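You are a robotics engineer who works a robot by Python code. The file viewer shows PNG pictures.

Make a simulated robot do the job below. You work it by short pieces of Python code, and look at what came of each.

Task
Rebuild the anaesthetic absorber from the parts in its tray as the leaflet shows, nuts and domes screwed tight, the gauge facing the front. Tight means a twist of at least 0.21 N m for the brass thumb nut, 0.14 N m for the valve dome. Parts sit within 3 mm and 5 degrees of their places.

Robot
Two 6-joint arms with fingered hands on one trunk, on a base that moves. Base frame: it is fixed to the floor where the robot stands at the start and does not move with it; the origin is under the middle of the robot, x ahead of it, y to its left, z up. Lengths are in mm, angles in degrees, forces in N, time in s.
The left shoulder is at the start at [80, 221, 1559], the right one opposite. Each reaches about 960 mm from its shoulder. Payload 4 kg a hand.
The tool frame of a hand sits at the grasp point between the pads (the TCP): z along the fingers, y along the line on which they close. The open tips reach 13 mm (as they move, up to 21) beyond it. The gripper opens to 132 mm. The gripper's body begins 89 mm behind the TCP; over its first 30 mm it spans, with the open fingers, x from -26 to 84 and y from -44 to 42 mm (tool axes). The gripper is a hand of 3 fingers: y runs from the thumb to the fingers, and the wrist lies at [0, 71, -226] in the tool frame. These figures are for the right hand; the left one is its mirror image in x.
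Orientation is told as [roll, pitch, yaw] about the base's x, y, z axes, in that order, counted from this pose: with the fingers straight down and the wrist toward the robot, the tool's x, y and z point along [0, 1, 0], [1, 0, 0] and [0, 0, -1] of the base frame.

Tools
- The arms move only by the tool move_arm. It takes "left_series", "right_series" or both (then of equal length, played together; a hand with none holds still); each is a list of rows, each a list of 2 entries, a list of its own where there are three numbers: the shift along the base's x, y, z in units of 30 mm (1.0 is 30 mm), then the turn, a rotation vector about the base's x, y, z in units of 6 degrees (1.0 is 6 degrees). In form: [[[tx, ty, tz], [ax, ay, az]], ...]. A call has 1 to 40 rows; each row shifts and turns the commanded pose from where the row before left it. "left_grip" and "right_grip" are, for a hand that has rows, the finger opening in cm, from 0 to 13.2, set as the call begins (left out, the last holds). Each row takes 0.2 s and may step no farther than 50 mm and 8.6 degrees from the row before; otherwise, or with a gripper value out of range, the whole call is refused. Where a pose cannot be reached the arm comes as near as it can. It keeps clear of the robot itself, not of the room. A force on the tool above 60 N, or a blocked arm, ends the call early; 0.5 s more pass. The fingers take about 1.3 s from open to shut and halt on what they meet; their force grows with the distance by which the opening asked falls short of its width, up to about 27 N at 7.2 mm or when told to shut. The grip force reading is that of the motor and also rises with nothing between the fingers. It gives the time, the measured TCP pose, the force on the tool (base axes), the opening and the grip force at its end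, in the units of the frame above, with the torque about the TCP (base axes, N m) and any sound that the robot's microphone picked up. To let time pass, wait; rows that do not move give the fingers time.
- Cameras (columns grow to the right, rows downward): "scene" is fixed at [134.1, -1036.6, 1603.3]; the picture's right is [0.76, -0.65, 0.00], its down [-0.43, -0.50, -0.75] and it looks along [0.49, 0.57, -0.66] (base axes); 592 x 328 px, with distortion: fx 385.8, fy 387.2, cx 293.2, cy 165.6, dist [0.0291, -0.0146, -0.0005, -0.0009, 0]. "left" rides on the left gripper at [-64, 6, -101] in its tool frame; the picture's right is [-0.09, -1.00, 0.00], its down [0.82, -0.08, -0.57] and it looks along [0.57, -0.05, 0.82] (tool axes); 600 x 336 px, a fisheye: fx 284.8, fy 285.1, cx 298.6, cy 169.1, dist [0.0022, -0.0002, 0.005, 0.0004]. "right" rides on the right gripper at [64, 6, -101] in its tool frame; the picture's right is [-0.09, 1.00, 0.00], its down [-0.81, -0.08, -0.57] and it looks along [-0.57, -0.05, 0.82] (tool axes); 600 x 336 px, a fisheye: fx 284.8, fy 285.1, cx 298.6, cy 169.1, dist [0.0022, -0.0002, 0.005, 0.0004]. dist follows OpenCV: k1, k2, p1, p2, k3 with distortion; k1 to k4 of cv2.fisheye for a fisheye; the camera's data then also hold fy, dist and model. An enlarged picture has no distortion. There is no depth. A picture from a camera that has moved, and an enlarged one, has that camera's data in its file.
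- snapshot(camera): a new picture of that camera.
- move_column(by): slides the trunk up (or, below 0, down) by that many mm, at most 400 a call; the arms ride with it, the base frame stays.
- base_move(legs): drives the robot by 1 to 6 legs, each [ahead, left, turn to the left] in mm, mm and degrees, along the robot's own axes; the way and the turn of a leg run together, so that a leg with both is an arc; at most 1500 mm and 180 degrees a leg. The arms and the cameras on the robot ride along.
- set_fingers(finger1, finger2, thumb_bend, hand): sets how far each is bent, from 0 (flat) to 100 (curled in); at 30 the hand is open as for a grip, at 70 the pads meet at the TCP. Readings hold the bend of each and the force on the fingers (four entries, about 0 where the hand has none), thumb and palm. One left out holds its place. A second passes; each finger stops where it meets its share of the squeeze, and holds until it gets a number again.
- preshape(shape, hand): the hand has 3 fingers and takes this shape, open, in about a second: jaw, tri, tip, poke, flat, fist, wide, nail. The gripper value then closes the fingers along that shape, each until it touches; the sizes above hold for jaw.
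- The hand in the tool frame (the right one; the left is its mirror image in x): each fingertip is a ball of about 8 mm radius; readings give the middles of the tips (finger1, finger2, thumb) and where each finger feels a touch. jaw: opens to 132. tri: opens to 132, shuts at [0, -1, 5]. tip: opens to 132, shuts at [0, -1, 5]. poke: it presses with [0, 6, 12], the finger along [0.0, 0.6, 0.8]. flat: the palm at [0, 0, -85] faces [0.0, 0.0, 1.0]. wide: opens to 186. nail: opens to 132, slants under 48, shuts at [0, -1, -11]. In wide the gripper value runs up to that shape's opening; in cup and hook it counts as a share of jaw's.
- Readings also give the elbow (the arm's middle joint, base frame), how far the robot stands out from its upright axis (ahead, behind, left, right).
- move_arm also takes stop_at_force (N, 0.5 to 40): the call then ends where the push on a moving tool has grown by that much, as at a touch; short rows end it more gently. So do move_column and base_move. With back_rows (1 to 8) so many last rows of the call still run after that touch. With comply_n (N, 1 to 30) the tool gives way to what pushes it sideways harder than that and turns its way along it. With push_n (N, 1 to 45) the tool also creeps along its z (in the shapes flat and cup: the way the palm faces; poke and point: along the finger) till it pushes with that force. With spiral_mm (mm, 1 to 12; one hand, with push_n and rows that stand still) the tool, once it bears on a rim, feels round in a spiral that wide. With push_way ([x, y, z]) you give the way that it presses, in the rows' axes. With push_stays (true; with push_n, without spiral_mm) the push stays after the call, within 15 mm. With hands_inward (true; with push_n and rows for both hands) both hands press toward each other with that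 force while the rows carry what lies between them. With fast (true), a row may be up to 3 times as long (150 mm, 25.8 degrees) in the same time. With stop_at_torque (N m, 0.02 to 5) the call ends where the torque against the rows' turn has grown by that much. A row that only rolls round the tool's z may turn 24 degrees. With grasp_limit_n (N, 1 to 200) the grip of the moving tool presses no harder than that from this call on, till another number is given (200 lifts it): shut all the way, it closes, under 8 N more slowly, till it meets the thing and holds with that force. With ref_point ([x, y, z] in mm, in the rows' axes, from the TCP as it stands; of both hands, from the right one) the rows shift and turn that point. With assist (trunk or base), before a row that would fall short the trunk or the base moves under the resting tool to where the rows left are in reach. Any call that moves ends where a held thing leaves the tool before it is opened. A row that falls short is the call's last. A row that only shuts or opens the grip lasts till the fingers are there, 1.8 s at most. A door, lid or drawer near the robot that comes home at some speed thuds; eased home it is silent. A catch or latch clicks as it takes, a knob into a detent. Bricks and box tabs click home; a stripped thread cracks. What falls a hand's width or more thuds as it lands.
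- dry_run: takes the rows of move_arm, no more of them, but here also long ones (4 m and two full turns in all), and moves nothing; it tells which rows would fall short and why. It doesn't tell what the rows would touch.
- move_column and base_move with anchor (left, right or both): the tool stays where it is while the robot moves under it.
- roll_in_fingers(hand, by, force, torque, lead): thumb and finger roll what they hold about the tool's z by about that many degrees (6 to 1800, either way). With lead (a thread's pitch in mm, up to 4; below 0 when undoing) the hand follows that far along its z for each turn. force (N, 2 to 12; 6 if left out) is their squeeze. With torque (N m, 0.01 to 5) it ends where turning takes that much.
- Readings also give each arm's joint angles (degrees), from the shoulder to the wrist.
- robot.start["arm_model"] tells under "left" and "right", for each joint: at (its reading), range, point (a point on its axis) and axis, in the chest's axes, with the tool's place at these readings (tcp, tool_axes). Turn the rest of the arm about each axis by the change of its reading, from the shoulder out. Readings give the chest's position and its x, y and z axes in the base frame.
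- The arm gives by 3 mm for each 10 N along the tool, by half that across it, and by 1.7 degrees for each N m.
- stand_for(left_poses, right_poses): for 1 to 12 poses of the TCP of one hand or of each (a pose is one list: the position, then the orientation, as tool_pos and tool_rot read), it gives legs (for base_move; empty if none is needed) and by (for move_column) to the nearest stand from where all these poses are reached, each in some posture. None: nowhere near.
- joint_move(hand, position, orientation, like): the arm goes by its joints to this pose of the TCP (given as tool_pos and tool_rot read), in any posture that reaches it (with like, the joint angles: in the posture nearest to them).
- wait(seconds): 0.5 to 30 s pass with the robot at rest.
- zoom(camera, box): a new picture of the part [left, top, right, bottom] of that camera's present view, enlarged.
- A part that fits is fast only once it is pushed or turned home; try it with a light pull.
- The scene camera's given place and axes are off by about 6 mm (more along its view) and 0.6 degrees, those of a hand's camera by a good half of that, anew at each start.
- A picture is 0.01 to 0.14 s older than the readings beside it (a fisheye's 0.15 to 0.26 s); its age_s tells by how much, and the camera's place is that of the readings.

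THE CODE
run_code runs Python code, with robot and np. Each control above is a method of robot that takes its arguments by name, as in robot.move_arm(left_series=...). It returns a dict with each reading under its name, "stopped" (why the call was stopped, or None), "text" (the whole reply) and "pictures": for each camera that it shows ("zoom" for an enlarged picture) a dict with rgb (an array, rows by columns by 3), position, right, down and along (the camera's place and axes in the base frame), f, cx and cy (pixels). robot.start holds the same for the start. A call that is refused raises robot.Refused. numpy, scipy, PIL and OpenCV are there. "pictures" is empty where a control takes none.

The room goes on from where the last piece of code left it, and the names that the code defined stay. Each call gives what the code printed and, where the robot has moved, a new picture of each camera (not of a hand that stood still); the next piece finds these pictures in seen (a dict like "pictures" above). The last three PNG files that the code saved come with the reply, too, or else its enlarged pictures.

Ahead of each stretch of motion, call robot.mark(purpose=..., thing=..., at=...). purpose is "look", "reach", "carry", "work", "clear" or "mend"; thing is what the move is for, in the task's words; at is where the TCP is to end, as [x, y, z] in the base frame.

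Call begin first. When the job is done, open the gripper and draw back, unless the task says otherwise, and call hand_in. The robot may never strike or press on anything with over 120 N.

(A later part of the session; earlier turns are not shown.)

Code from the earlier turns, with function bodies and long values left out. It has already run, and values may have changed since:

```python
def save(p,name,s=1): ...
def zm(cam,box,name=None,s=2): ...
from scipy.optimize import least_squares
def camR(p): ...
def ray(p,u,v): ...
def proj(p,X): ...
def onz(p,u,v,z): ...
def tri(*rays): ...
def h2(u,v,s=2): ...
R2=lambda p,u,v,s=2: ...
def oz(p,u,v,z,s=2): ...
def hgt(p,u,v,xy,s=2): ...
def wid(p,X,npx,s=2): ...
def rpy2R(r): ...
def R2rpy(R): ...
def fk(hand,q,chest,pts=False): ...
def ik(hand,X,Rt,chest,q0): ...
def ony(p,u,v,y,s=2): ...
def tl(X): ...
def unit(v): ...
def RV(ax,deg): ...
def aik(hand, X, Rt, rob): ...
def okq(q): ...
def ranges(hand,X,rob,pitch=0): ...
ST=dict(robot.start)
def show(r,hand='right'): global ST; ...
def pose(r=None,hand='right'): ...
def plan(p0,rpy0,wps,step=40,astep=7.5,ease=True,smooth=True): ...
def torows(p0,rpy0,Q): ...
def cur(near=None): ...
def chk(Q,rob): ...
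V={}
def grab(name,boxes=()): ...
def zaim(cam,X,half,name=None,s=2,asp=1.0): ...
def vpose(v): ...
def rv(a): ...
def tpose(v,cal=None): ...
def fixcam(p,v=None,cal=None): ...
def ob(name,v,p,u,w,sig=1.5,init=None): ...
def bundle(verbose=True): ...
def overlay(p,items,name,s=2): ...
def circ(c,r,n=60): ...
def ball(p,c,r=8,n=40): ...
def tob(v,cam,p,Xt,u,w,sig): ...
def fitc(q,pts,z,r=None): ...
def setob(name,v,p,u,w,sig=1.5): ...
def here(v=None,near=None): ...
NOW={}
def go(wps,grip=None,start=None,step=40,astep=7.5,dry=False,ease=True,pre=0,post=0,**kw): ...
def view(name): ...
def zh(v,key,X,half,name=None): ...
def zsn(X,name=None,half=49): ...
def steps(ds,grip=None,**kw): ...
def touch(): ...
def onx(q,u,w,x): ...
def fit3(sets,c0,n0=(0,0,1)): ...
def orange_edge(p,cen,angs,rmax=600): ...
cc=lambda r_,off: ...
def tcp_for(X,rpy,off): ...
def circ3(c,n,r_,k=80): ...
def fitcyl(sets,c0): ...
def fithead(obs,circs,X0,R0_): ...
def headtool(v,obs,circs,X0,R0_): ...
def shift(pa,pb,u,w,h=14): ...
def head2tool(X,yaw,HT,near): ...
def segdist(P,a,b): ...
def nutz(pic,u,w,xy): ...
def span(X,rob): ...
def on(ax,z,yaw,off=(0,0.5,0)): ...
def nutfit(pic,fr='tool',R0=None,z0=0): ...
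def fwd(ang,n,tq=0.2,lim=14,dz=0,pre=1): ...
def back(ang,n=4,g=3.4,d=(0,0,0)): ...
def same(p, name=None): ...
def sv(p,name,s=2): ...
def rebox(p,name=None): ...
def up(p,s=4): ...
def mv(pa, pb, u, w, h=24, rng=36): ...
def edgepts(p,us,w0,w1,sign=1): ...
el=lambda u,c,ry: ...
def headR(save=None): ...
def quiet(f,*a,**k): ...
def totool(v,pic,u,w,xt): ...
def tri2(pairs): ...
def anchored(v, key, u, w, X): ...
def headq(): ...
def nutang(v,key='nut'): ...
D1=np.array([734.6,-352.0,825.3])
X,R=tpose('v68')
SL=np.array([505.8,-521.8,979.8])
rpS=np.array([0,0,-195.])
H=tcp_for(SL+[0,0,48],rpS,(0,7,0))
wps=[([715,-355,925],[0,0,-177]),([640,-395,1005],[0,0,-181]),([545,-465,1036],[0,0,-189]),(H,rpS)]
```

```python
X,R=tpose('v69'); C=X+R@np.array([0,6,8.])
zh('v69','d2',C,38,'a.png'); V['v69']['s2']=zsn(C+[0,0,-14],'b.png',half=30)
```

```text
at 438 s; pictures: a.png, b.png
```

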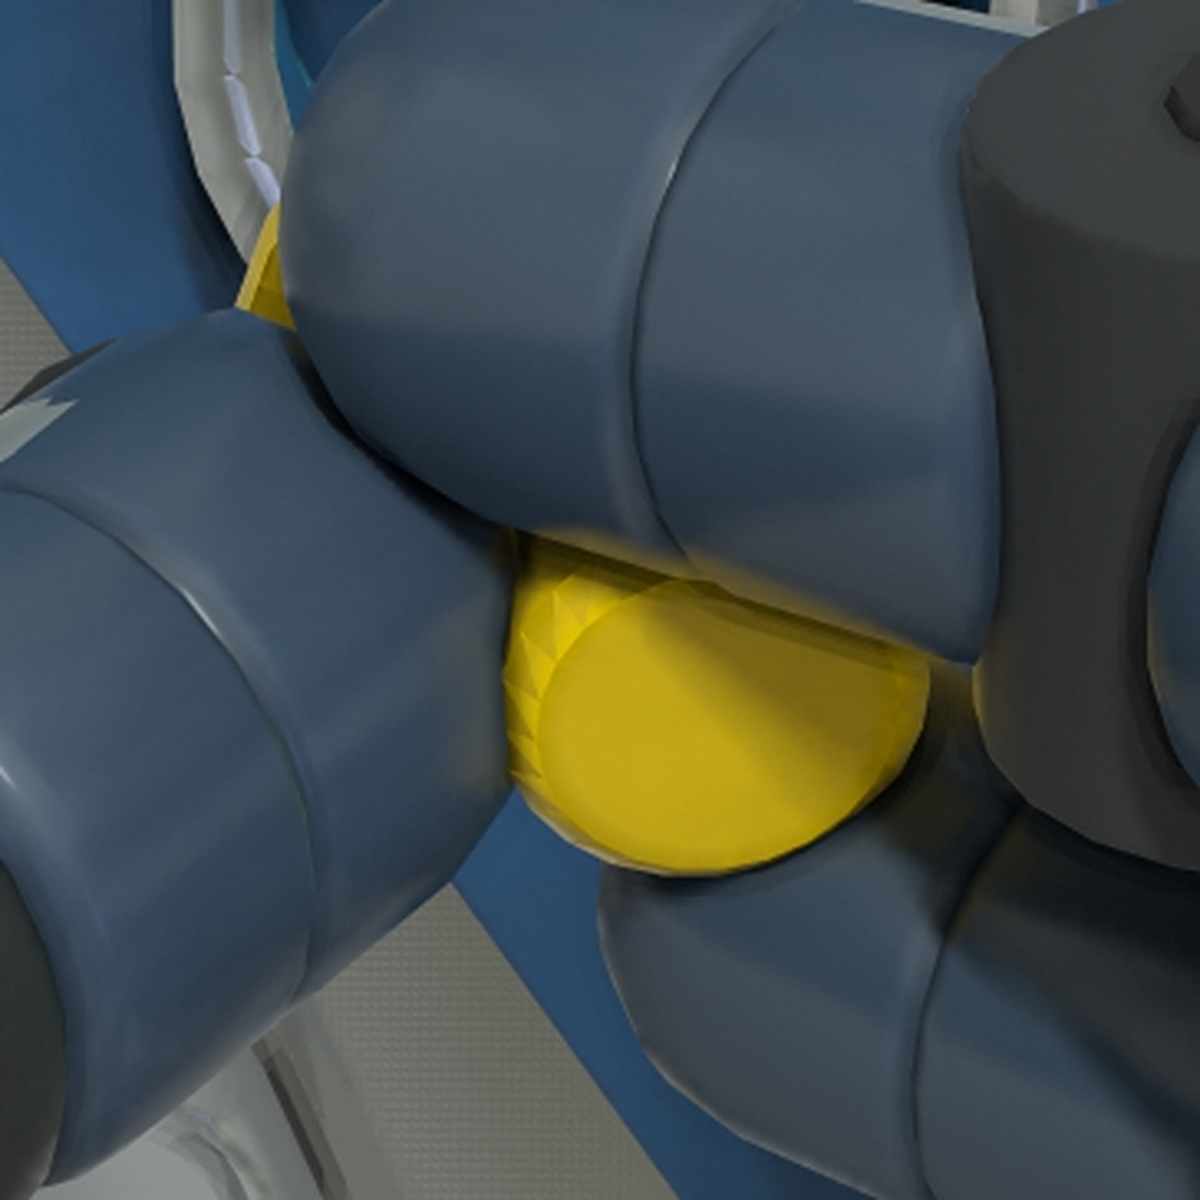

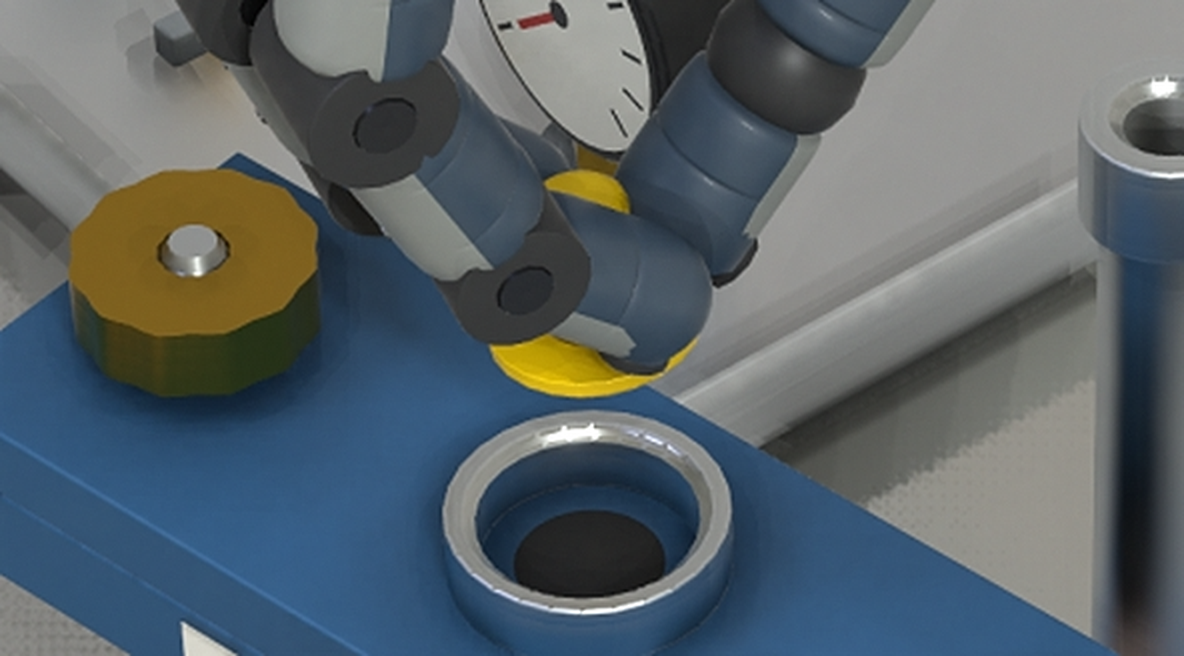

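```python
def fitbody(obs,c0,free_tilt=True,w=None):
    RR=[(ray(q,*h2(u,v)),r,h) for q,pts,r,h in obs for u,v in pts]
    def f(x):
        n=unit(np.array([x[3],x[4],1.])) if free_tilt else np.array([0,0,1.]); out=[]
        for (o,d),r,h in RR:
            c=x[:3]+n*h; t=np.dot(c-o,n)/np.dot(d,n); out.append(np.linalg.norm(o+t*d-c)-r)
        return np.r_[out,x[3]*0.3,x[4]*0.3]
    s=least_squares(f,np.r_[c0,0,0]); n=unit(np.array([s.x[3],s.x[4],1.]))
    return s.x[:3].round(2),n.round(3),round(float(np.degrees(np.arccos(n[2]))),1),np.round(s.fun[:-2],2)
qh=fixcam(V['v69']['z']['d2'],'v69'); qs=fixcam(V['v69']['s2']); qw=fixcam(V['v69']['z']['disc'],'v69')
obs=[(qh,[(538,735),(555,665),(600,617),(560,815),(620,857),(700,871),(790,845),(860,785),(893,700)],4.85,20.7),
     (qh,[(237,305),(258,250),(278,205)],12.5,0),(qh,[(250,308),(278,238)],12.5,2.3),
     (qs,[(500,368),(540,390),(590,397),(640,386)],12.5,0),(qs,[(492,348),(520,371),(570,384),(620,378),(697,337)],12.5,2.3),
     (qs,[(560,176),(585,169),(612,177)],5.3,20.3)]
c,n,t,res=fitbody(obs,[506,-522,1008]); print(c,n,t,res)
X,R=tpose('v69'); print('tool',R.T@(c-X),R.T@n)
so=[(380,490),(400,410),(460,340),(540,301),(610,294),(700,315),(775,375),(813,470),(385,560)]
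obs=[(qw,so,17.15,0),(qs,[(443,512),(470,450),(530,418),(590,410),(660,424),(715,465),(732,520),(700,580),(590,613),(490,585)],17.15,0)]
print(fitbody(obs,SL,False))
si=[(427,500),(445,425),(510,362),(600,339),(700,370),(755,430),(766,490)]
for z in (976,977,978): print(z,fitc(qw,si,z)[:3])
bl=[(483,465),(515,392),(595,362),(675,395),(703,470)]
for z in (970,971,972): print(z,fitc(qw,bl,z)[:3],fitc(qs,[(515,562),(545,520),(590,510),(640,523),(666,562)],z)[:3])
```

```text
[ 509.1 -520.3 1009.3] [-0.2 -0.1  1. ] 9.9 [ 0.  -0.1 -0.5  0.2  0.1 -0.  -0.1  0.1  0.2 -0.4 -0.1  0.2 -0.2  0.2  0.4 -0.2 -0.4 -0.2  0.3 -0.  -0.4 -0.5  1.2 -1.  -0.3  0.3]
tool [-2.8  4.5 19.7] [ 0.1  0.1 -1. ]
(array([ 506.2, -520.8,  979.7]), array([0., 0., 1.]), 0.0, array([-0.4, -0.1, -0.1, -0.1, -0.1, -0. ,  0.1, -0. , -0.3, -0.4,  0.3,  0.1, -0.1, -0.3, -0.3,  0.1,  0.8, -0.2, -0.8]))
976 (array([ 506.3, -519.8,  976. ]), np.float64(13.56), 0.18)
977 (array([ 506.2, -520.2,  977. ]), np.float64(13.47), 0.18)
978 (array([ 506.1, -520.6,  978. ]), np.float64(13.38), 0.18)
970 (array([ 506. , -520.5,  970. ]), np.float64(9.01), 0.11) (array([ 507. , -520.1,  970. ]), np.float64(8.94), 0.17)
971 (array([ 506. , -520.9,  971. ]), np.float64(8.95), 0.11) (array([ 506.4, -520.9,  971. ]), np.float64(8.92), 0.17)
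972 (array([ 505.9, -521.3,  972. ]), np.float64(8.9), 0.11) (array([ 505.8, -521.7,  972. ]), np.float64(8.91), 0.17)
at 438 s; pictures: none, as the robot has not moved
```

```python
SL=np.array([506.2,-520.8,979.7])
r=steps([[-1.5,-0.3,-4],[-1.4,-0.2,-5],-5,-5,-4,-3,-3,-2,-2,-1.5],stop_at_force=2.5)
touch()
view('v70'); zh('v70','disc',SL+[0,0,8],60,'a.png'); V['v70']['scene']=zsn(SL+[0,0,5],'b.png',half=30)
```

```text
t 440.3 stopped: stopped in row 10 (right hand): the force on the tool changed by as much as was asked; the commanded pose now lies on the row's line, as far along as the tool got
  tool_pos [510.9, -526.2, 996.5] | tool_rot [0.2, -0.2, 165.0] | wrist_force [0.9, 0.3, 1.4] | wrist_torque [0.04, 0.01, -0.01] | grip_width 0.2 | grasp_force 3.9 | finger forces [1.7, 4.1, 0.1, 0.0, 4.0, 0.0] | fingertips [[11.6, 4.3, 3.4], [-11.8, 11.1, 5.0], [0.6, -6.1, 4.1]] | joint angles [64.2, -5.4, 0.0, 108.5, 29.8, -76.2, 130.7]
  >> right joints allow a turn about the tool's z of: [30.0, -60.0] / stopped in row 10 (right hand): the force on the tool changed by as much as was asked; the commanded pose now lies on the row's line, as far along as the tool got
  touch [[6.0, 4.6, 3.9], [-5.9, 8.0, 5.2], [0.3, 0.8, 1.9]] mean force None
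v70 pose [ 510.1 -526.3  996.4] [  0.2  -0.2 165. ]
at 440 s; pictures: scene, right, a.png, b.png
```

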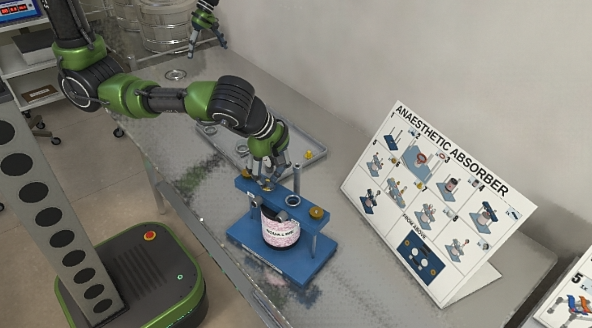

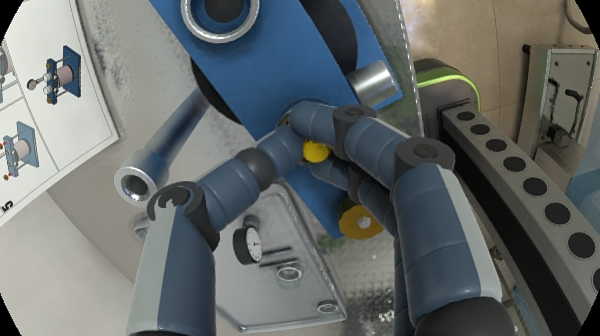

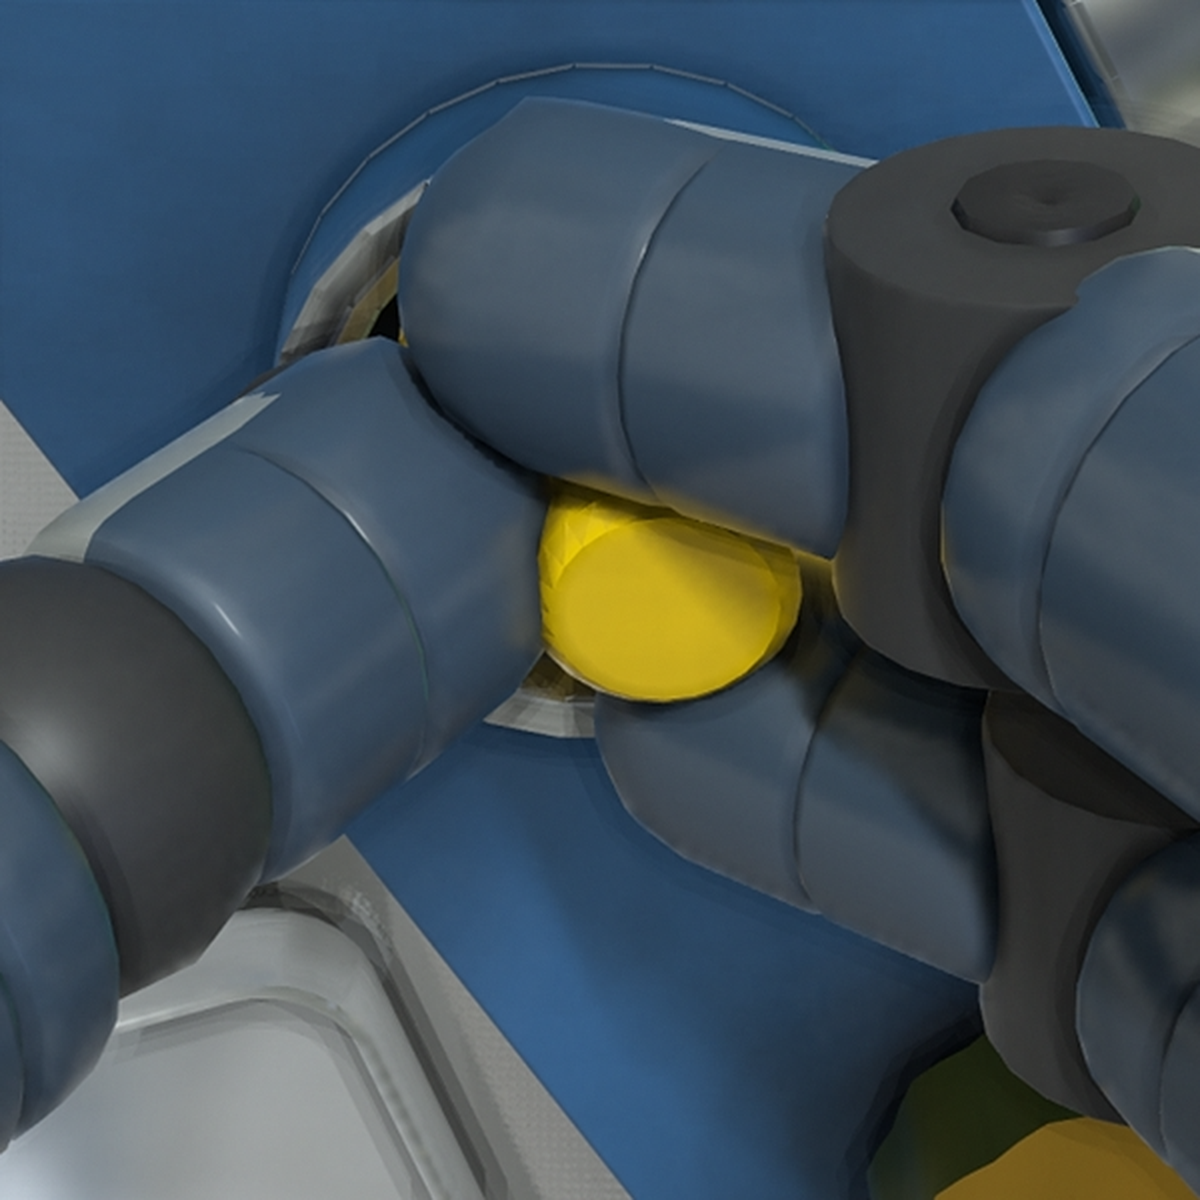

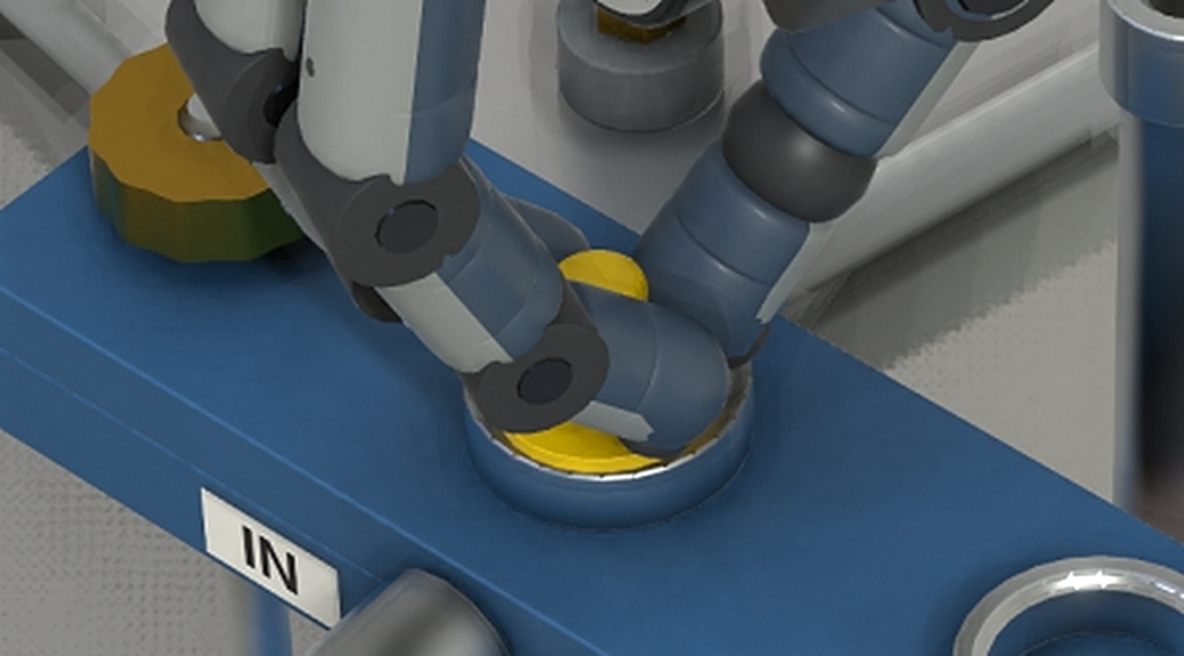

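```python
qh=fixcam(V['v70']['z']['disc'],'v70'); qs=fixcam(V['v70']['scene'])
obs=[(qh,[(553,605),(565,565),(600,533),(660,518),(568,655),(610,688),(665,699),(720,685),(765,645),(779,590)],4.85,20.7),
     (qs,[(505,432),(540,451),(600,459),(630,456)],12.5,2.3),(qs,[(560,467),(605,473),(650,467)],12.5,0),
     (qs,[(575,257),(605,250),(632,260)],5.3,20.3),(qh,[(400,335)],12.5,0)]
print(fitbody(obs,[506,-522,977]))
print('seat by hand',fitbody([(qh,[(290,335),(320,280),(380,215),(428,181),(487,720),(540,735),(590,737)],17.0,0),(qs,[(468,410),(500,450),(560,475),(610,480),(680,465),(735,425),(752,385)],16.8,0)],SL,False))
```

```text
(array([ 505.8, -520.4,  977.3]), array([-0.1, -0.1,  1. ]), 9.9, array([ 0.2,  0.1, -0.2, -0.7,  0. , -0.3, -0.4, -0.3, -0. ,  0.1,  1.1,  0.2, -0.7, -0.6, -0.3, -0.3,  0.3, -0.5, -0.1,  0.1,  0.5]))
seat by hand (array([ 505.8, -522.1,  980.2]), array([0., 0., 1.]), 0.0, array([ 0.2,  0.1,  0.1,  0.1,  0.1,  0.2, -0.1,  0.3,  0.2, -0.1, -0.1, -0.1,  0. , -0. ]))
at 440 s; pictures: none, as the robot has not moved
```

```python
robot.mark(purpose='clear',thing='first yellow valve disc',at=[510,-524,1015])
r=steps([[0,0,0],[0,0,0.5],[0,0,8],[0,0,12]],grip=2.4)
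view('v71'); zh('v71','disc',SL+[0,0,0],60,'a.png'); V['v71']['scene']=zsn(SL+[0,0,5],'b.png',half=30)
```

```text
t 442.3 stopped: None
  tool_pos [510.2, -525.6, 1017.6] | tool_rot [0.2, -0.2, 165.0] | wrist_force [-0.2, 0.7, 0.2] | wrist_torque [0.02, 0.02, 0.0] | grip_width 23.7 | grasp_force 0.0 | finger forces [0.0, 0.0, 0.0, 0.1, 0.0, 0.0] | fingertips [[11.7, 19.8, 5.3], [-11.3, 20.3, 4.9], [0.1, -20.6, 3.6]] | joint angles [64.3, -4.9, 0.0, 111.4, 29.5, -79.3, 132.2]
  >> right joints allow a turn about the tool's z of: [30.0, -60.0]
v71 pose [ 509.3 -526.4 1017.7] [  0.2  -0.2 165. ]
at 442 s; pictures: scene, right, a.png, b.png
```

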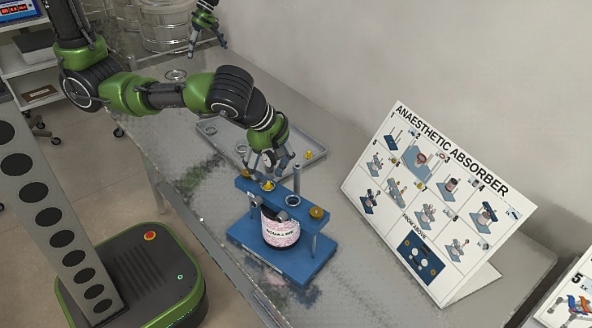

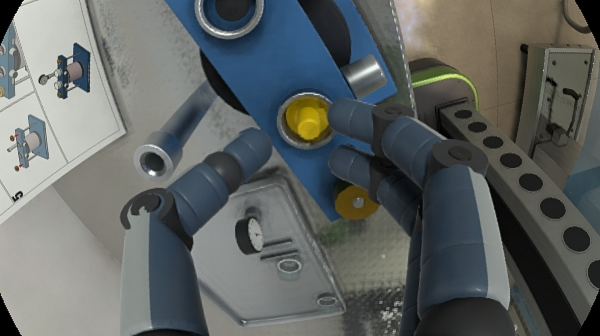

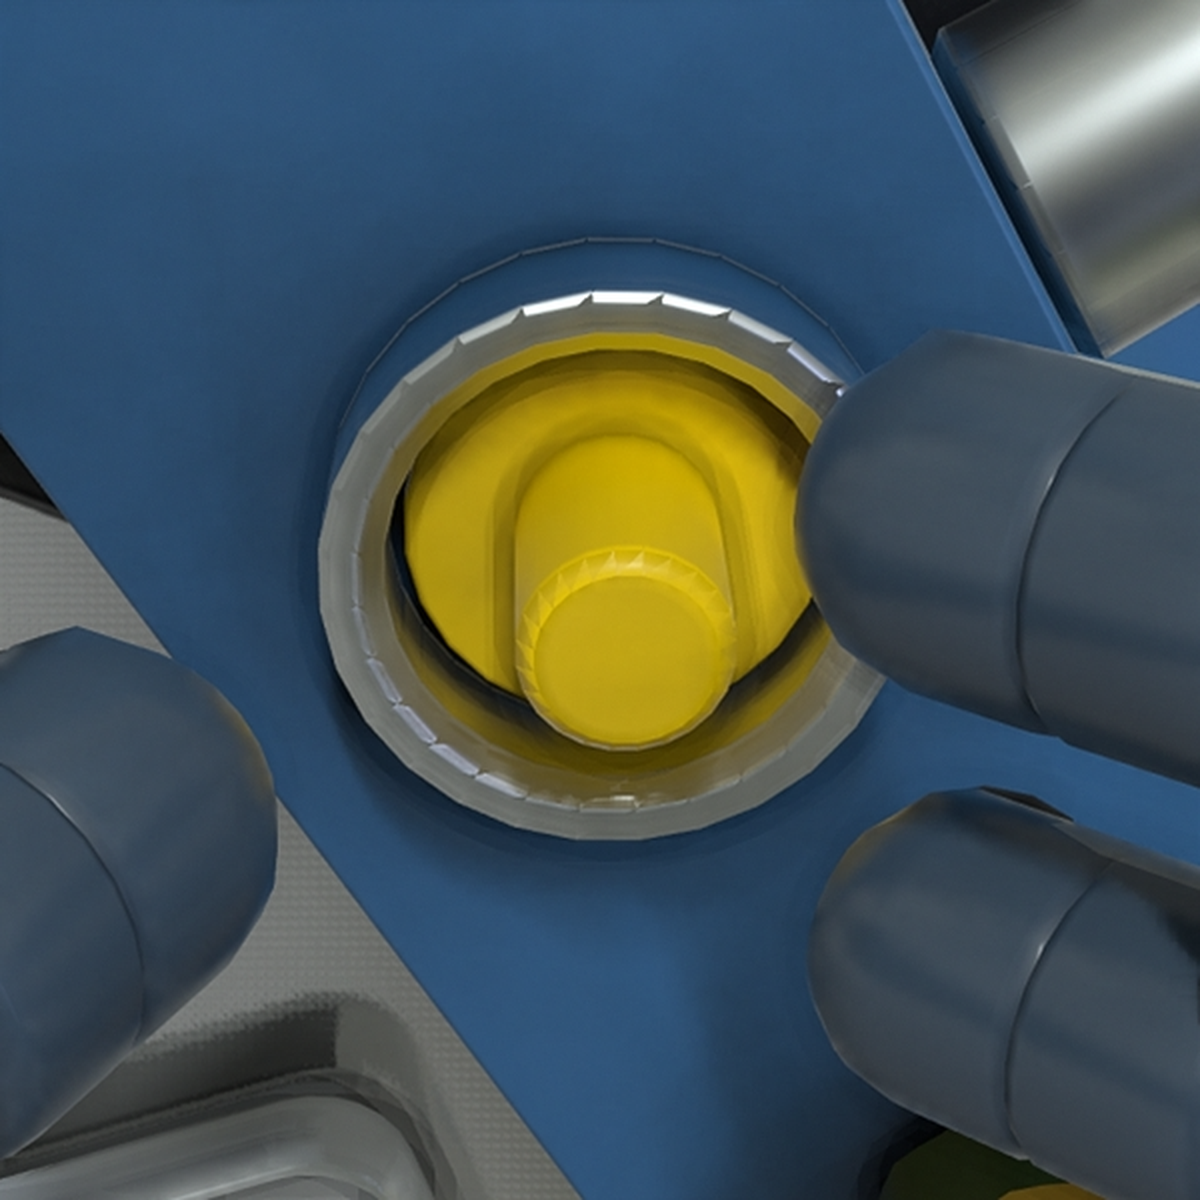

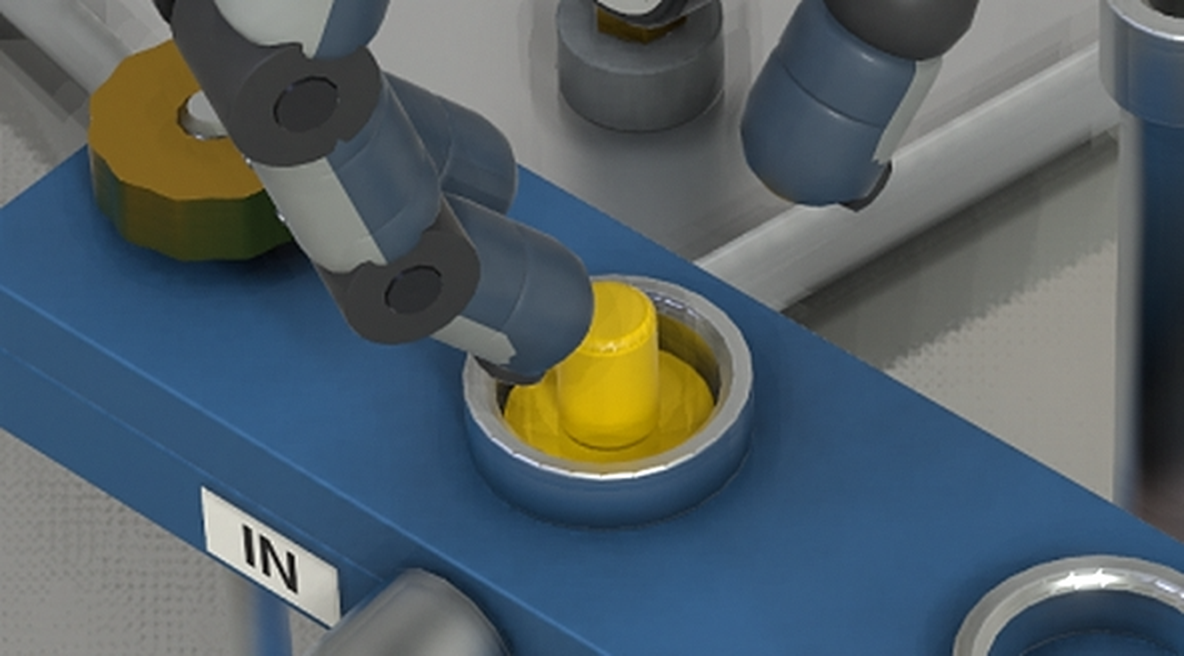

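```python
qh=fixcam(V['v71']['z']['disc'],'v71'); qs=fixcam(V['v71']['scene'])
print(fitbody([(qh,[(535,660),(560,600),(625,575),(690,600),(714,660),(690,720),(625,745),(560,720)],4.85,20.7),(qh,[(405,510),(420,600),(480,675),(770,655),(430,440)],12.5,2.3),
  (qs,[(504,415),(530,375),(680,360),(714,408)],12.5,2.3),(qs,[(558,410),(580,440),(608,447),(640,437),(657,412)],5.9,2.3)],[506,-521,971]))
NOW['pose']=here('v71',-195)
D2=np.array([794.0,-357.5,825.3]); rpD=np.array([0,0,-184.]); GD2=tcp_for(D2+[0,0,-0.5],rpD,(0,3,0))
wps=[([520,-490,1030],[0,0,-193]),([605,-420,1020],[0,0,-189]),([745,-366,940],[0,0,-185]),(GD2+[0,0,30],rpD)]
go(wps,dry=True)
robot.mark(purpose='reach',thing='second yellow valve disc',at=GD2.round().tolist())
r=go(wps)
view('v72'); zh('v72','disc',D2,60,'a.png'); V['v72']['scene']=zsn(D2,'b.png')
```

```text
(array([ 506.2, -520.8,  971. ]), array([-0., -0.,  1.]), 0.5, array([-0. ,  0.3,  0.3,  0.2, -0. ,  0.2,  0.2,  0. , -0.1,  0.1,  0.3,  0.7, -0.5, -0.3, -1.2, -0.5,  0.1, -0. , -0.4, -0.2, -0.2, -0.1]))
[ 513. -509. 1025.    0.   -0. -194.] [ 62.  -6.   0. 114.  29. -80. 134.] 454 
[ 530. -475. 1030.    0.    0. -192.] [ 57.  -9.   0. 118.  27. -79. 137.] 437 
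[ 558. -449. 1027.    0.    0. -191.] [ 50. -10.   0. 118.  25. -77. 141.] 437 
[ 590. -428. 1022.    0.    0. -190.] [ 44.  -9.   0. 116.  22. -74. 146.] 445 
[ 624. -410. 1015.    0.    0. -188.] [ 38.  -7.   0. 113.  19. -71. 150.] 460 
[ 657. -395. 1002.    0.    0. -187.] [ 33.  -4.   0. 108.  17. -68. 153.] 483 
[ 689. -383.  984.    0.    0. -186.] [ 29.  -1.   0. 102.  16. -64. 156.] 511 
[ 719. -372.  962.    0.    0. -186.] [ 25.   2.   0.  95.  15. -60. 157.] 543 
[ 748. -365.  937.    0.    0. -185.] [ 23.   6.   0.  86.  14. -54. 158.] 577 
[ 771. -361.  907.    0.    0. -184.] [ 21.  10.   0.  76.  14. -48. 157.] 613 
[ 789. -358.  873.    0.    0. -184.] [ 20.  14.   0.  64.  16. -41. 155.] 648 
[ 797. -358.  855.    0.    0. -184.] [ 20.  17.   0.  57.  17. -37. 154.] 666 
12 every row is in reach
right fingertips at the last pose, as now bent (base frame): [[777.0, -366.0, 848.0], [778.0, -342.0, 848.0], [818.0, -357.0, 850.0]]
t 445.2 stopped: None
  tool_pos [797.4, -354.3, 853.2] | tool_rot [-0.1, -0.1, 175.8] | wrist_force [-0.3, -0.5, 0.6] | wrist_torque [0.03, -0.01, -0.02] | grip_width 23.7 | grasp_force 0.0 | finger forces [0.1, 0.0, 0.0, 0.0, 0.1, 0.1] | fingertips [[11.7, 19.8, 5.3], [-11.3, 20.3, 4.9], [0.1, -20.6, 3.6]] | joint angles [19.7, 16.6, 0.0, 57.5, 17.0, -36.3, 154.2]
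  >> right joints allow a turn about the tool's z of: [10.0, -70.0]
  cmd [ 797.  -357.7  854.8    0.     0.  -184. ]
v72 pose [ 796.7 -355.8  853.8] [ -0.1  -0.1 175.9]
at 445 s; pictures: scene, right, a.png, b.png
```

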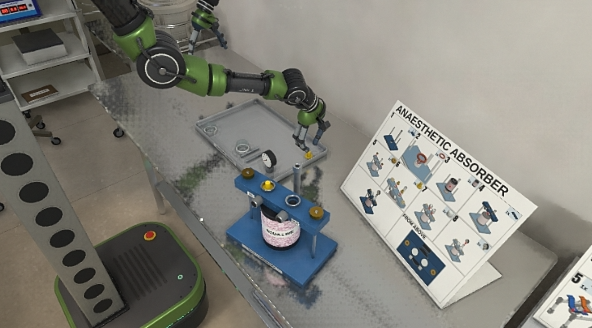

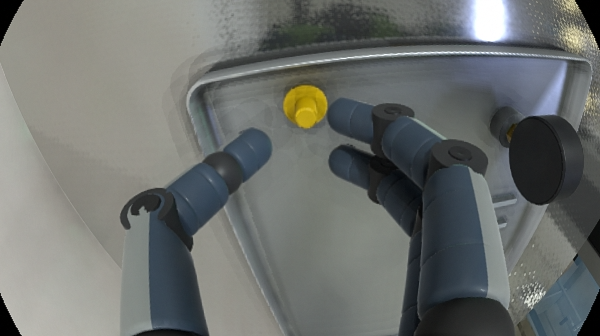

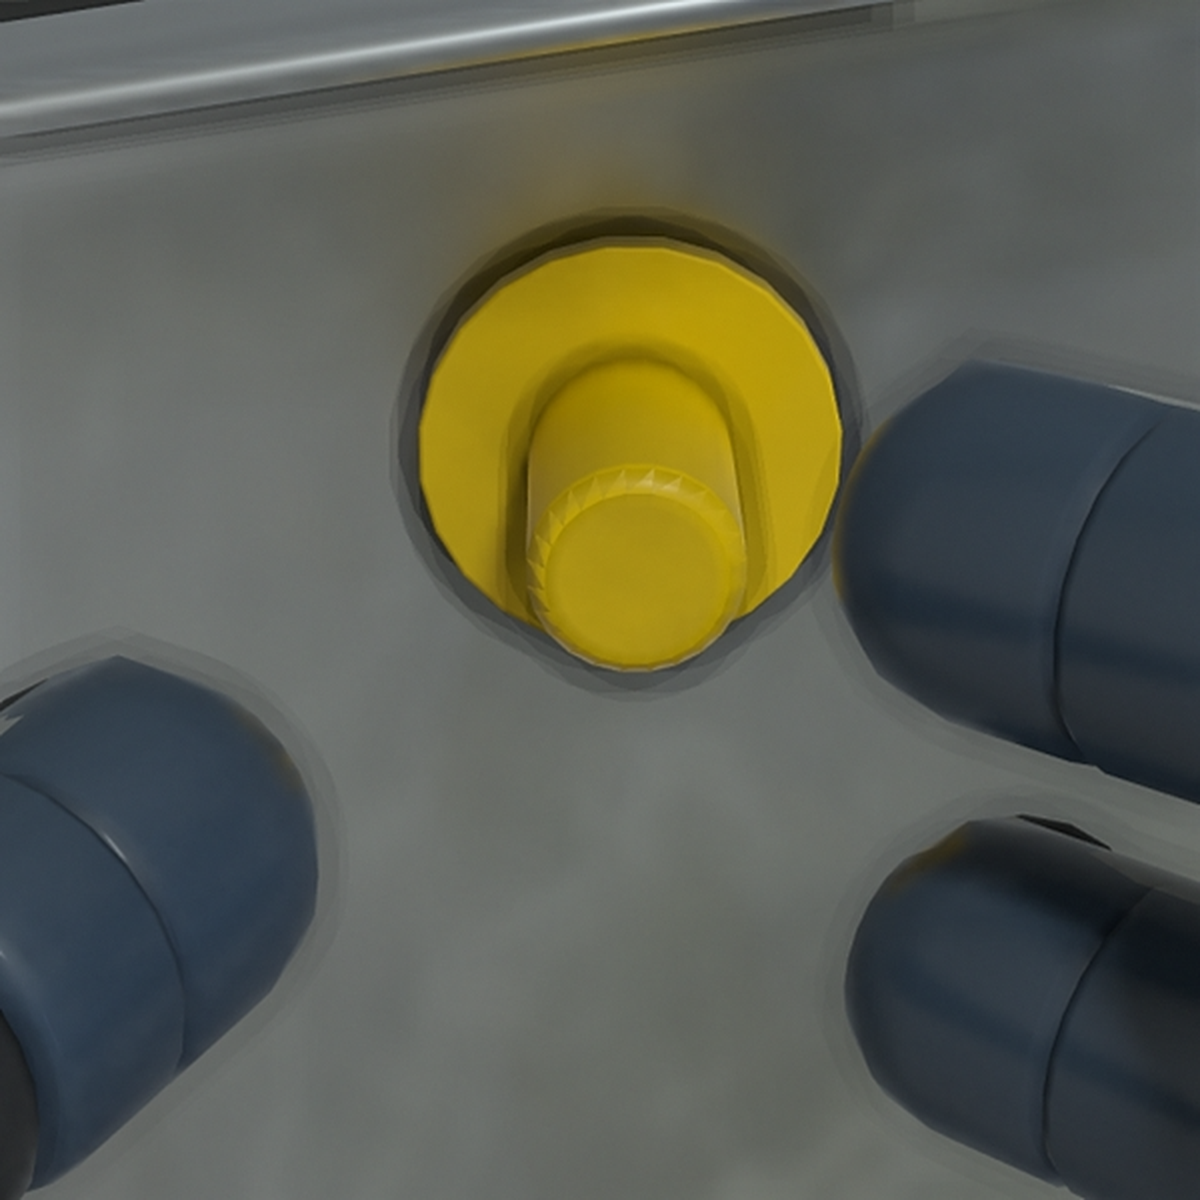

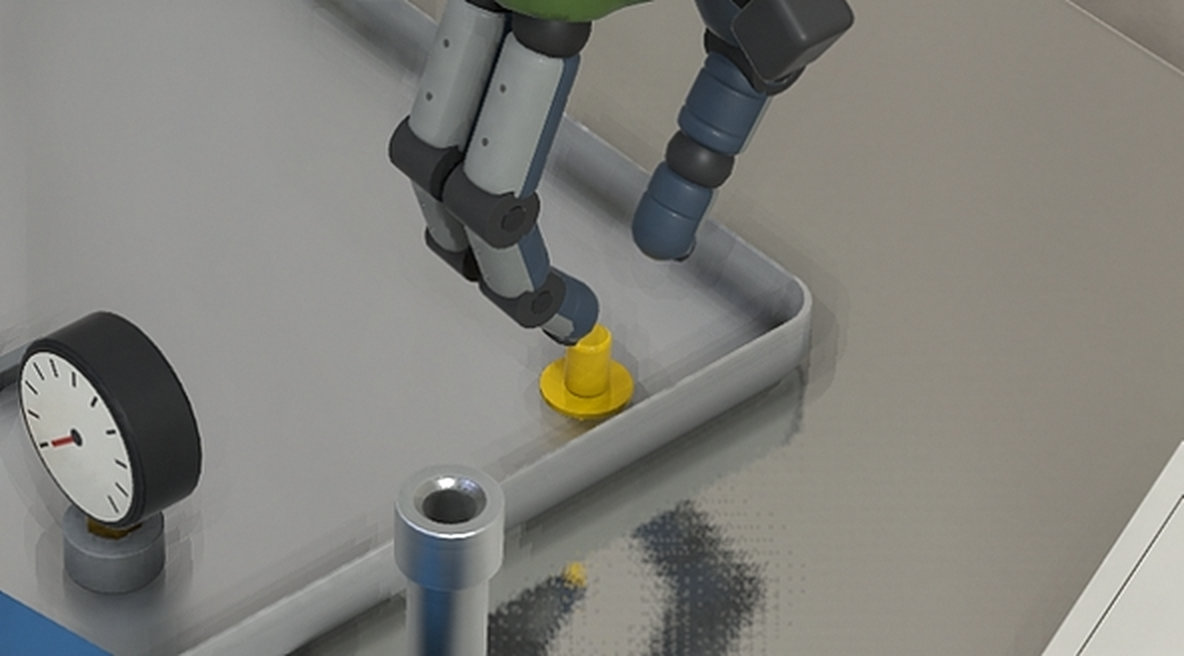

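```python
q=fixcam(V['v72']['z']['disc'],'v72')
c,n,t,res=fitbody([(q,[(548,580),(572,522),(638,493),(703,520),(728,578),(705,640),(638,667),(572,640)],4.85,20.7),(q,[(419,435),(440,350),(520,275),(630,247),(745,278),(825,365),(841,440),(800,565),(460,575)],12.5,2.3)],[794,-357,804.6],False); print(c,res)
print('rim',oz(q,400,88,823).round(1),oz(q,700,30,823).round(1))
NOW['pose']=here('v72',-184)
D2=np.r_[oz(q,638,580,825.3)]; print(D2)
GD2=tcp_for(D2+[0,0,-0.3],rpD,(0.3,2.5,0))
r=go([(GD2+[0,0,13],rpD),(GD2,rpD)],step=7,stop_at_force=4)
view('v73'); zh('v73','disc',D2,60,'a.png')
```

```text
[ 793.2 -356.4  805.3] [-0.1  0.2  0.4  0.2  0.   0.1 -0.  -0.1 -0.1  0.2 -0.1 -0.3 -0.2 -0.   0.   0.2  0.4]
rim [ 800.8 -383.2  823. ] [ 785.9 -383.5  823. ]
[ 793.2 -356.4  825.3]
t 447.1 stopped: None
  tool_pos [796.1, -356.2, 824.1] | tool_rot [0.3, 0.2, 175.9] | wrist_force [-0.3, -0.1, 0.1] | wrist_torque [0.01, 0.0, 0.02] | grip_width 23.7 | grasp_force 0.1 | finger forces [0.0, 0.0, 0.0, 0.0, 0.0, 0.0] | fingertips [[11.7, 19.8, 5.3], [-11.3, 20.3, 4.9], [0.1, -20.6, 3.6]] | joint angles [19.7, 18.9, 0.0, 48.6, 20.2, -29.7, 150.2]
  >> right joints allow a turn about the tool's z of: [10.0, -50.0]
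  cmd [ 795.7 -356.3  825.     0.     0.  -184. ]
v73 pose [ 795.7 -356.7  824.4] [  0.3   0.2 175.9]
at 447 s; pictures: scene, right, a.png
```

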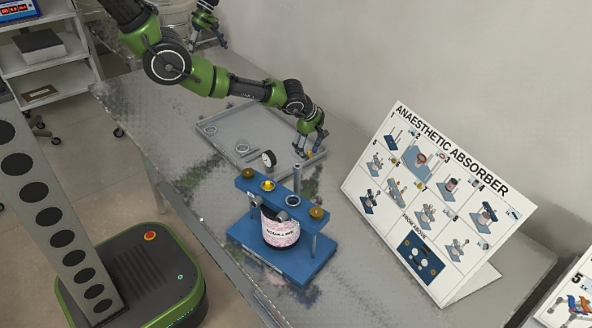

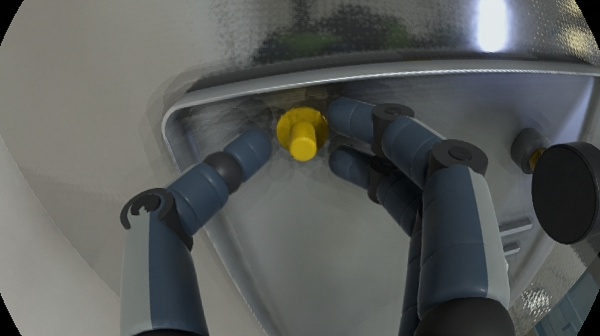

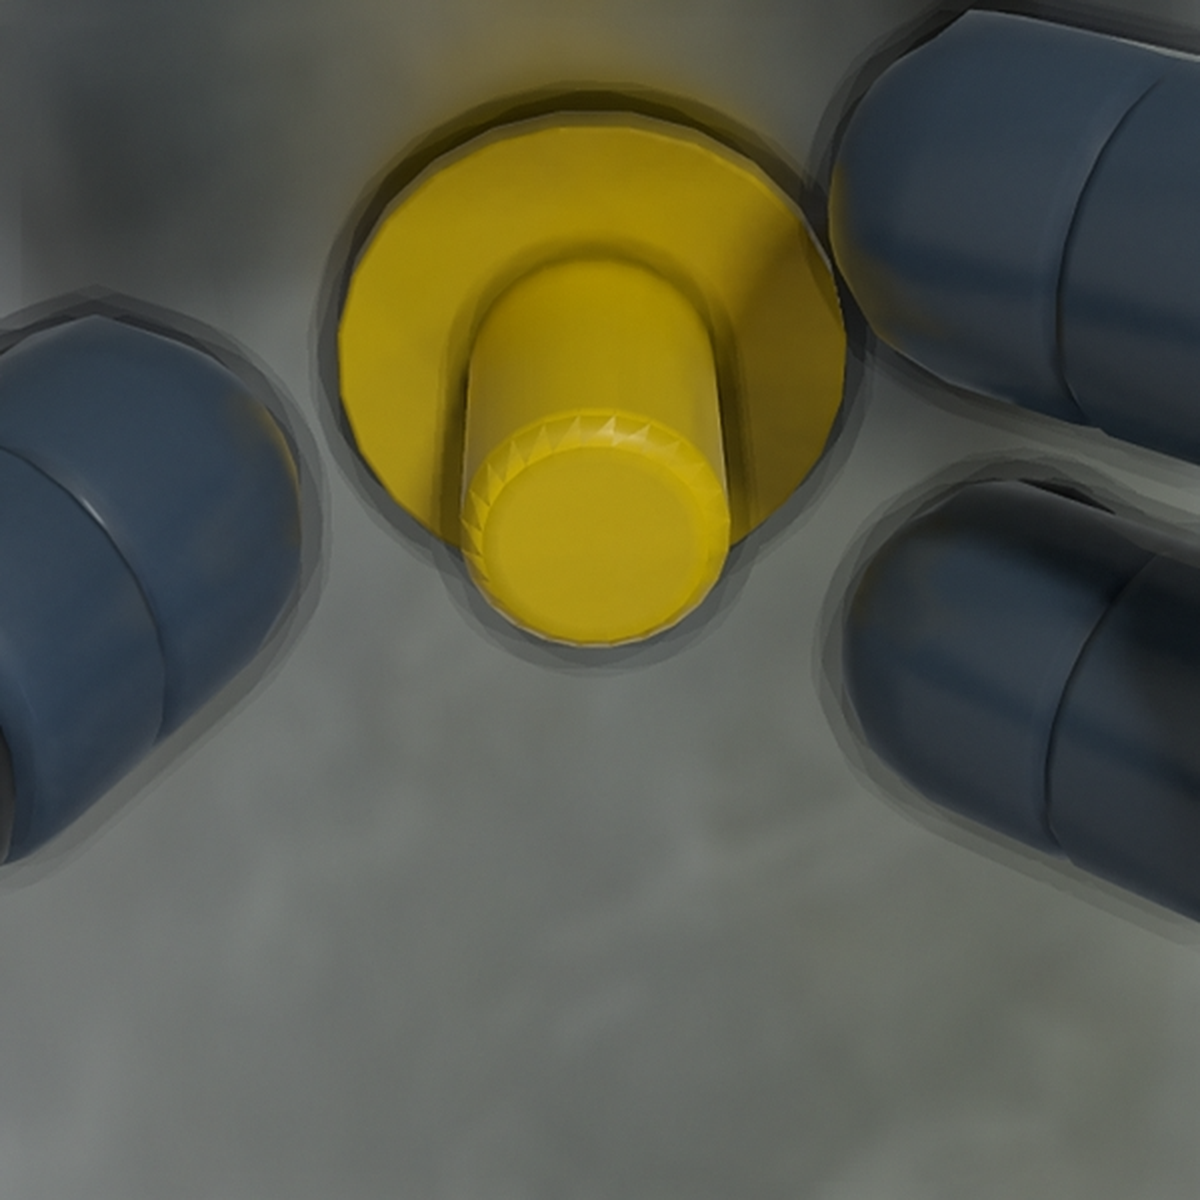

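```python
qt=fixcam(V['v73']['z']['disc'],'tool'); print(oz(qt,596,543,-1))
r=steps([[1.2,0,0.3],[0,0,0],[0,0,0],[0,0,0]],grip=0.3,grasp_limit_n=4)
touch()
if ST.get('right_touch') is not None and min(ST['right_finger forces'][0],ST['right_finger forces'][1],ST['right_finger forces'][4])>0.6:
    robot.mark(purpose='carry',thing='second yellow valve disc',at=[523,-594,994])
    r=steps([5,8,12,15]); touch()
view('v74'); X,R=tpose('v74'); zh('v74','disc',X+[-3,0,-6],60,'a.png'); V['v74']['scene']=zsn(X+[-5,0,-8],'b.png',half=30)
```

```text
[ 0.2  1.2 -1. ]
t 448.3 stopped: None
  tool_pos [798.1, -356.3, 823.7] | tool_rot [0.3, 0.2, 175.9] | wrist_force [-0.9, -0.6, -0.8] | wrist_torque [0.02, 0.02, -0.01] | grip_width 3.8 | grasp_force 3.9 | finger forces [1.0, 0.9, 0.0, 0.1, 1.7, 0.0] | fingertips [[12.2, 11.5, 5.5], [-11.9, 10.3, 4.6], [-0.1, -9.7, 3.5]] | joint angles [19.7, 19.2, 0.0, 48.1, 20.3, -29.5, 150.1]
  >> right joints allow a turn about the tool's z of: [10.0, -50.0]
  touch [[4.4, 6.3, 5.5], [-5.0, 5.6, 4.6], [0.8, -2.1, 4.3]] mean force [-0.14, -0.2, 0.2]
t 449.6 stopped: None
  tool_pos [796.3, -356.6, 863.8] | tool_rot [0.3, 0.2, 175.9] | wrist_force [1.2, 0.3, 0.2] | wrist_torque [0.03, 0.02, 0.01] | grip_width 3.8 | grasp_force 4.0 | finger forces [1.4, 1.7, 0.1, 0.1, 2.3, 0.0] | fingertips [[12.2, 10.3, 5.3], [-11.1, 9.0, 5.3], [0.3, -8.0, 3.3]] | joint angles [19.6, 15.5, 0.0, 60.9, 16.0, -38.1, 155.3]
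  >> right joints allow a turn about the tool's z of: [10.0, -80.0]
  touch [[5.0, 8.2, 4.9], [-6.1, 7.3, 6.0], [-0.1, -0.6, 4.1]] mean force None
v74 pose [ 796.4 -356.5  864.3] [  0.2   0.2 175.9]
at 450 s; pictures: scene, right, a.png, b.png
```

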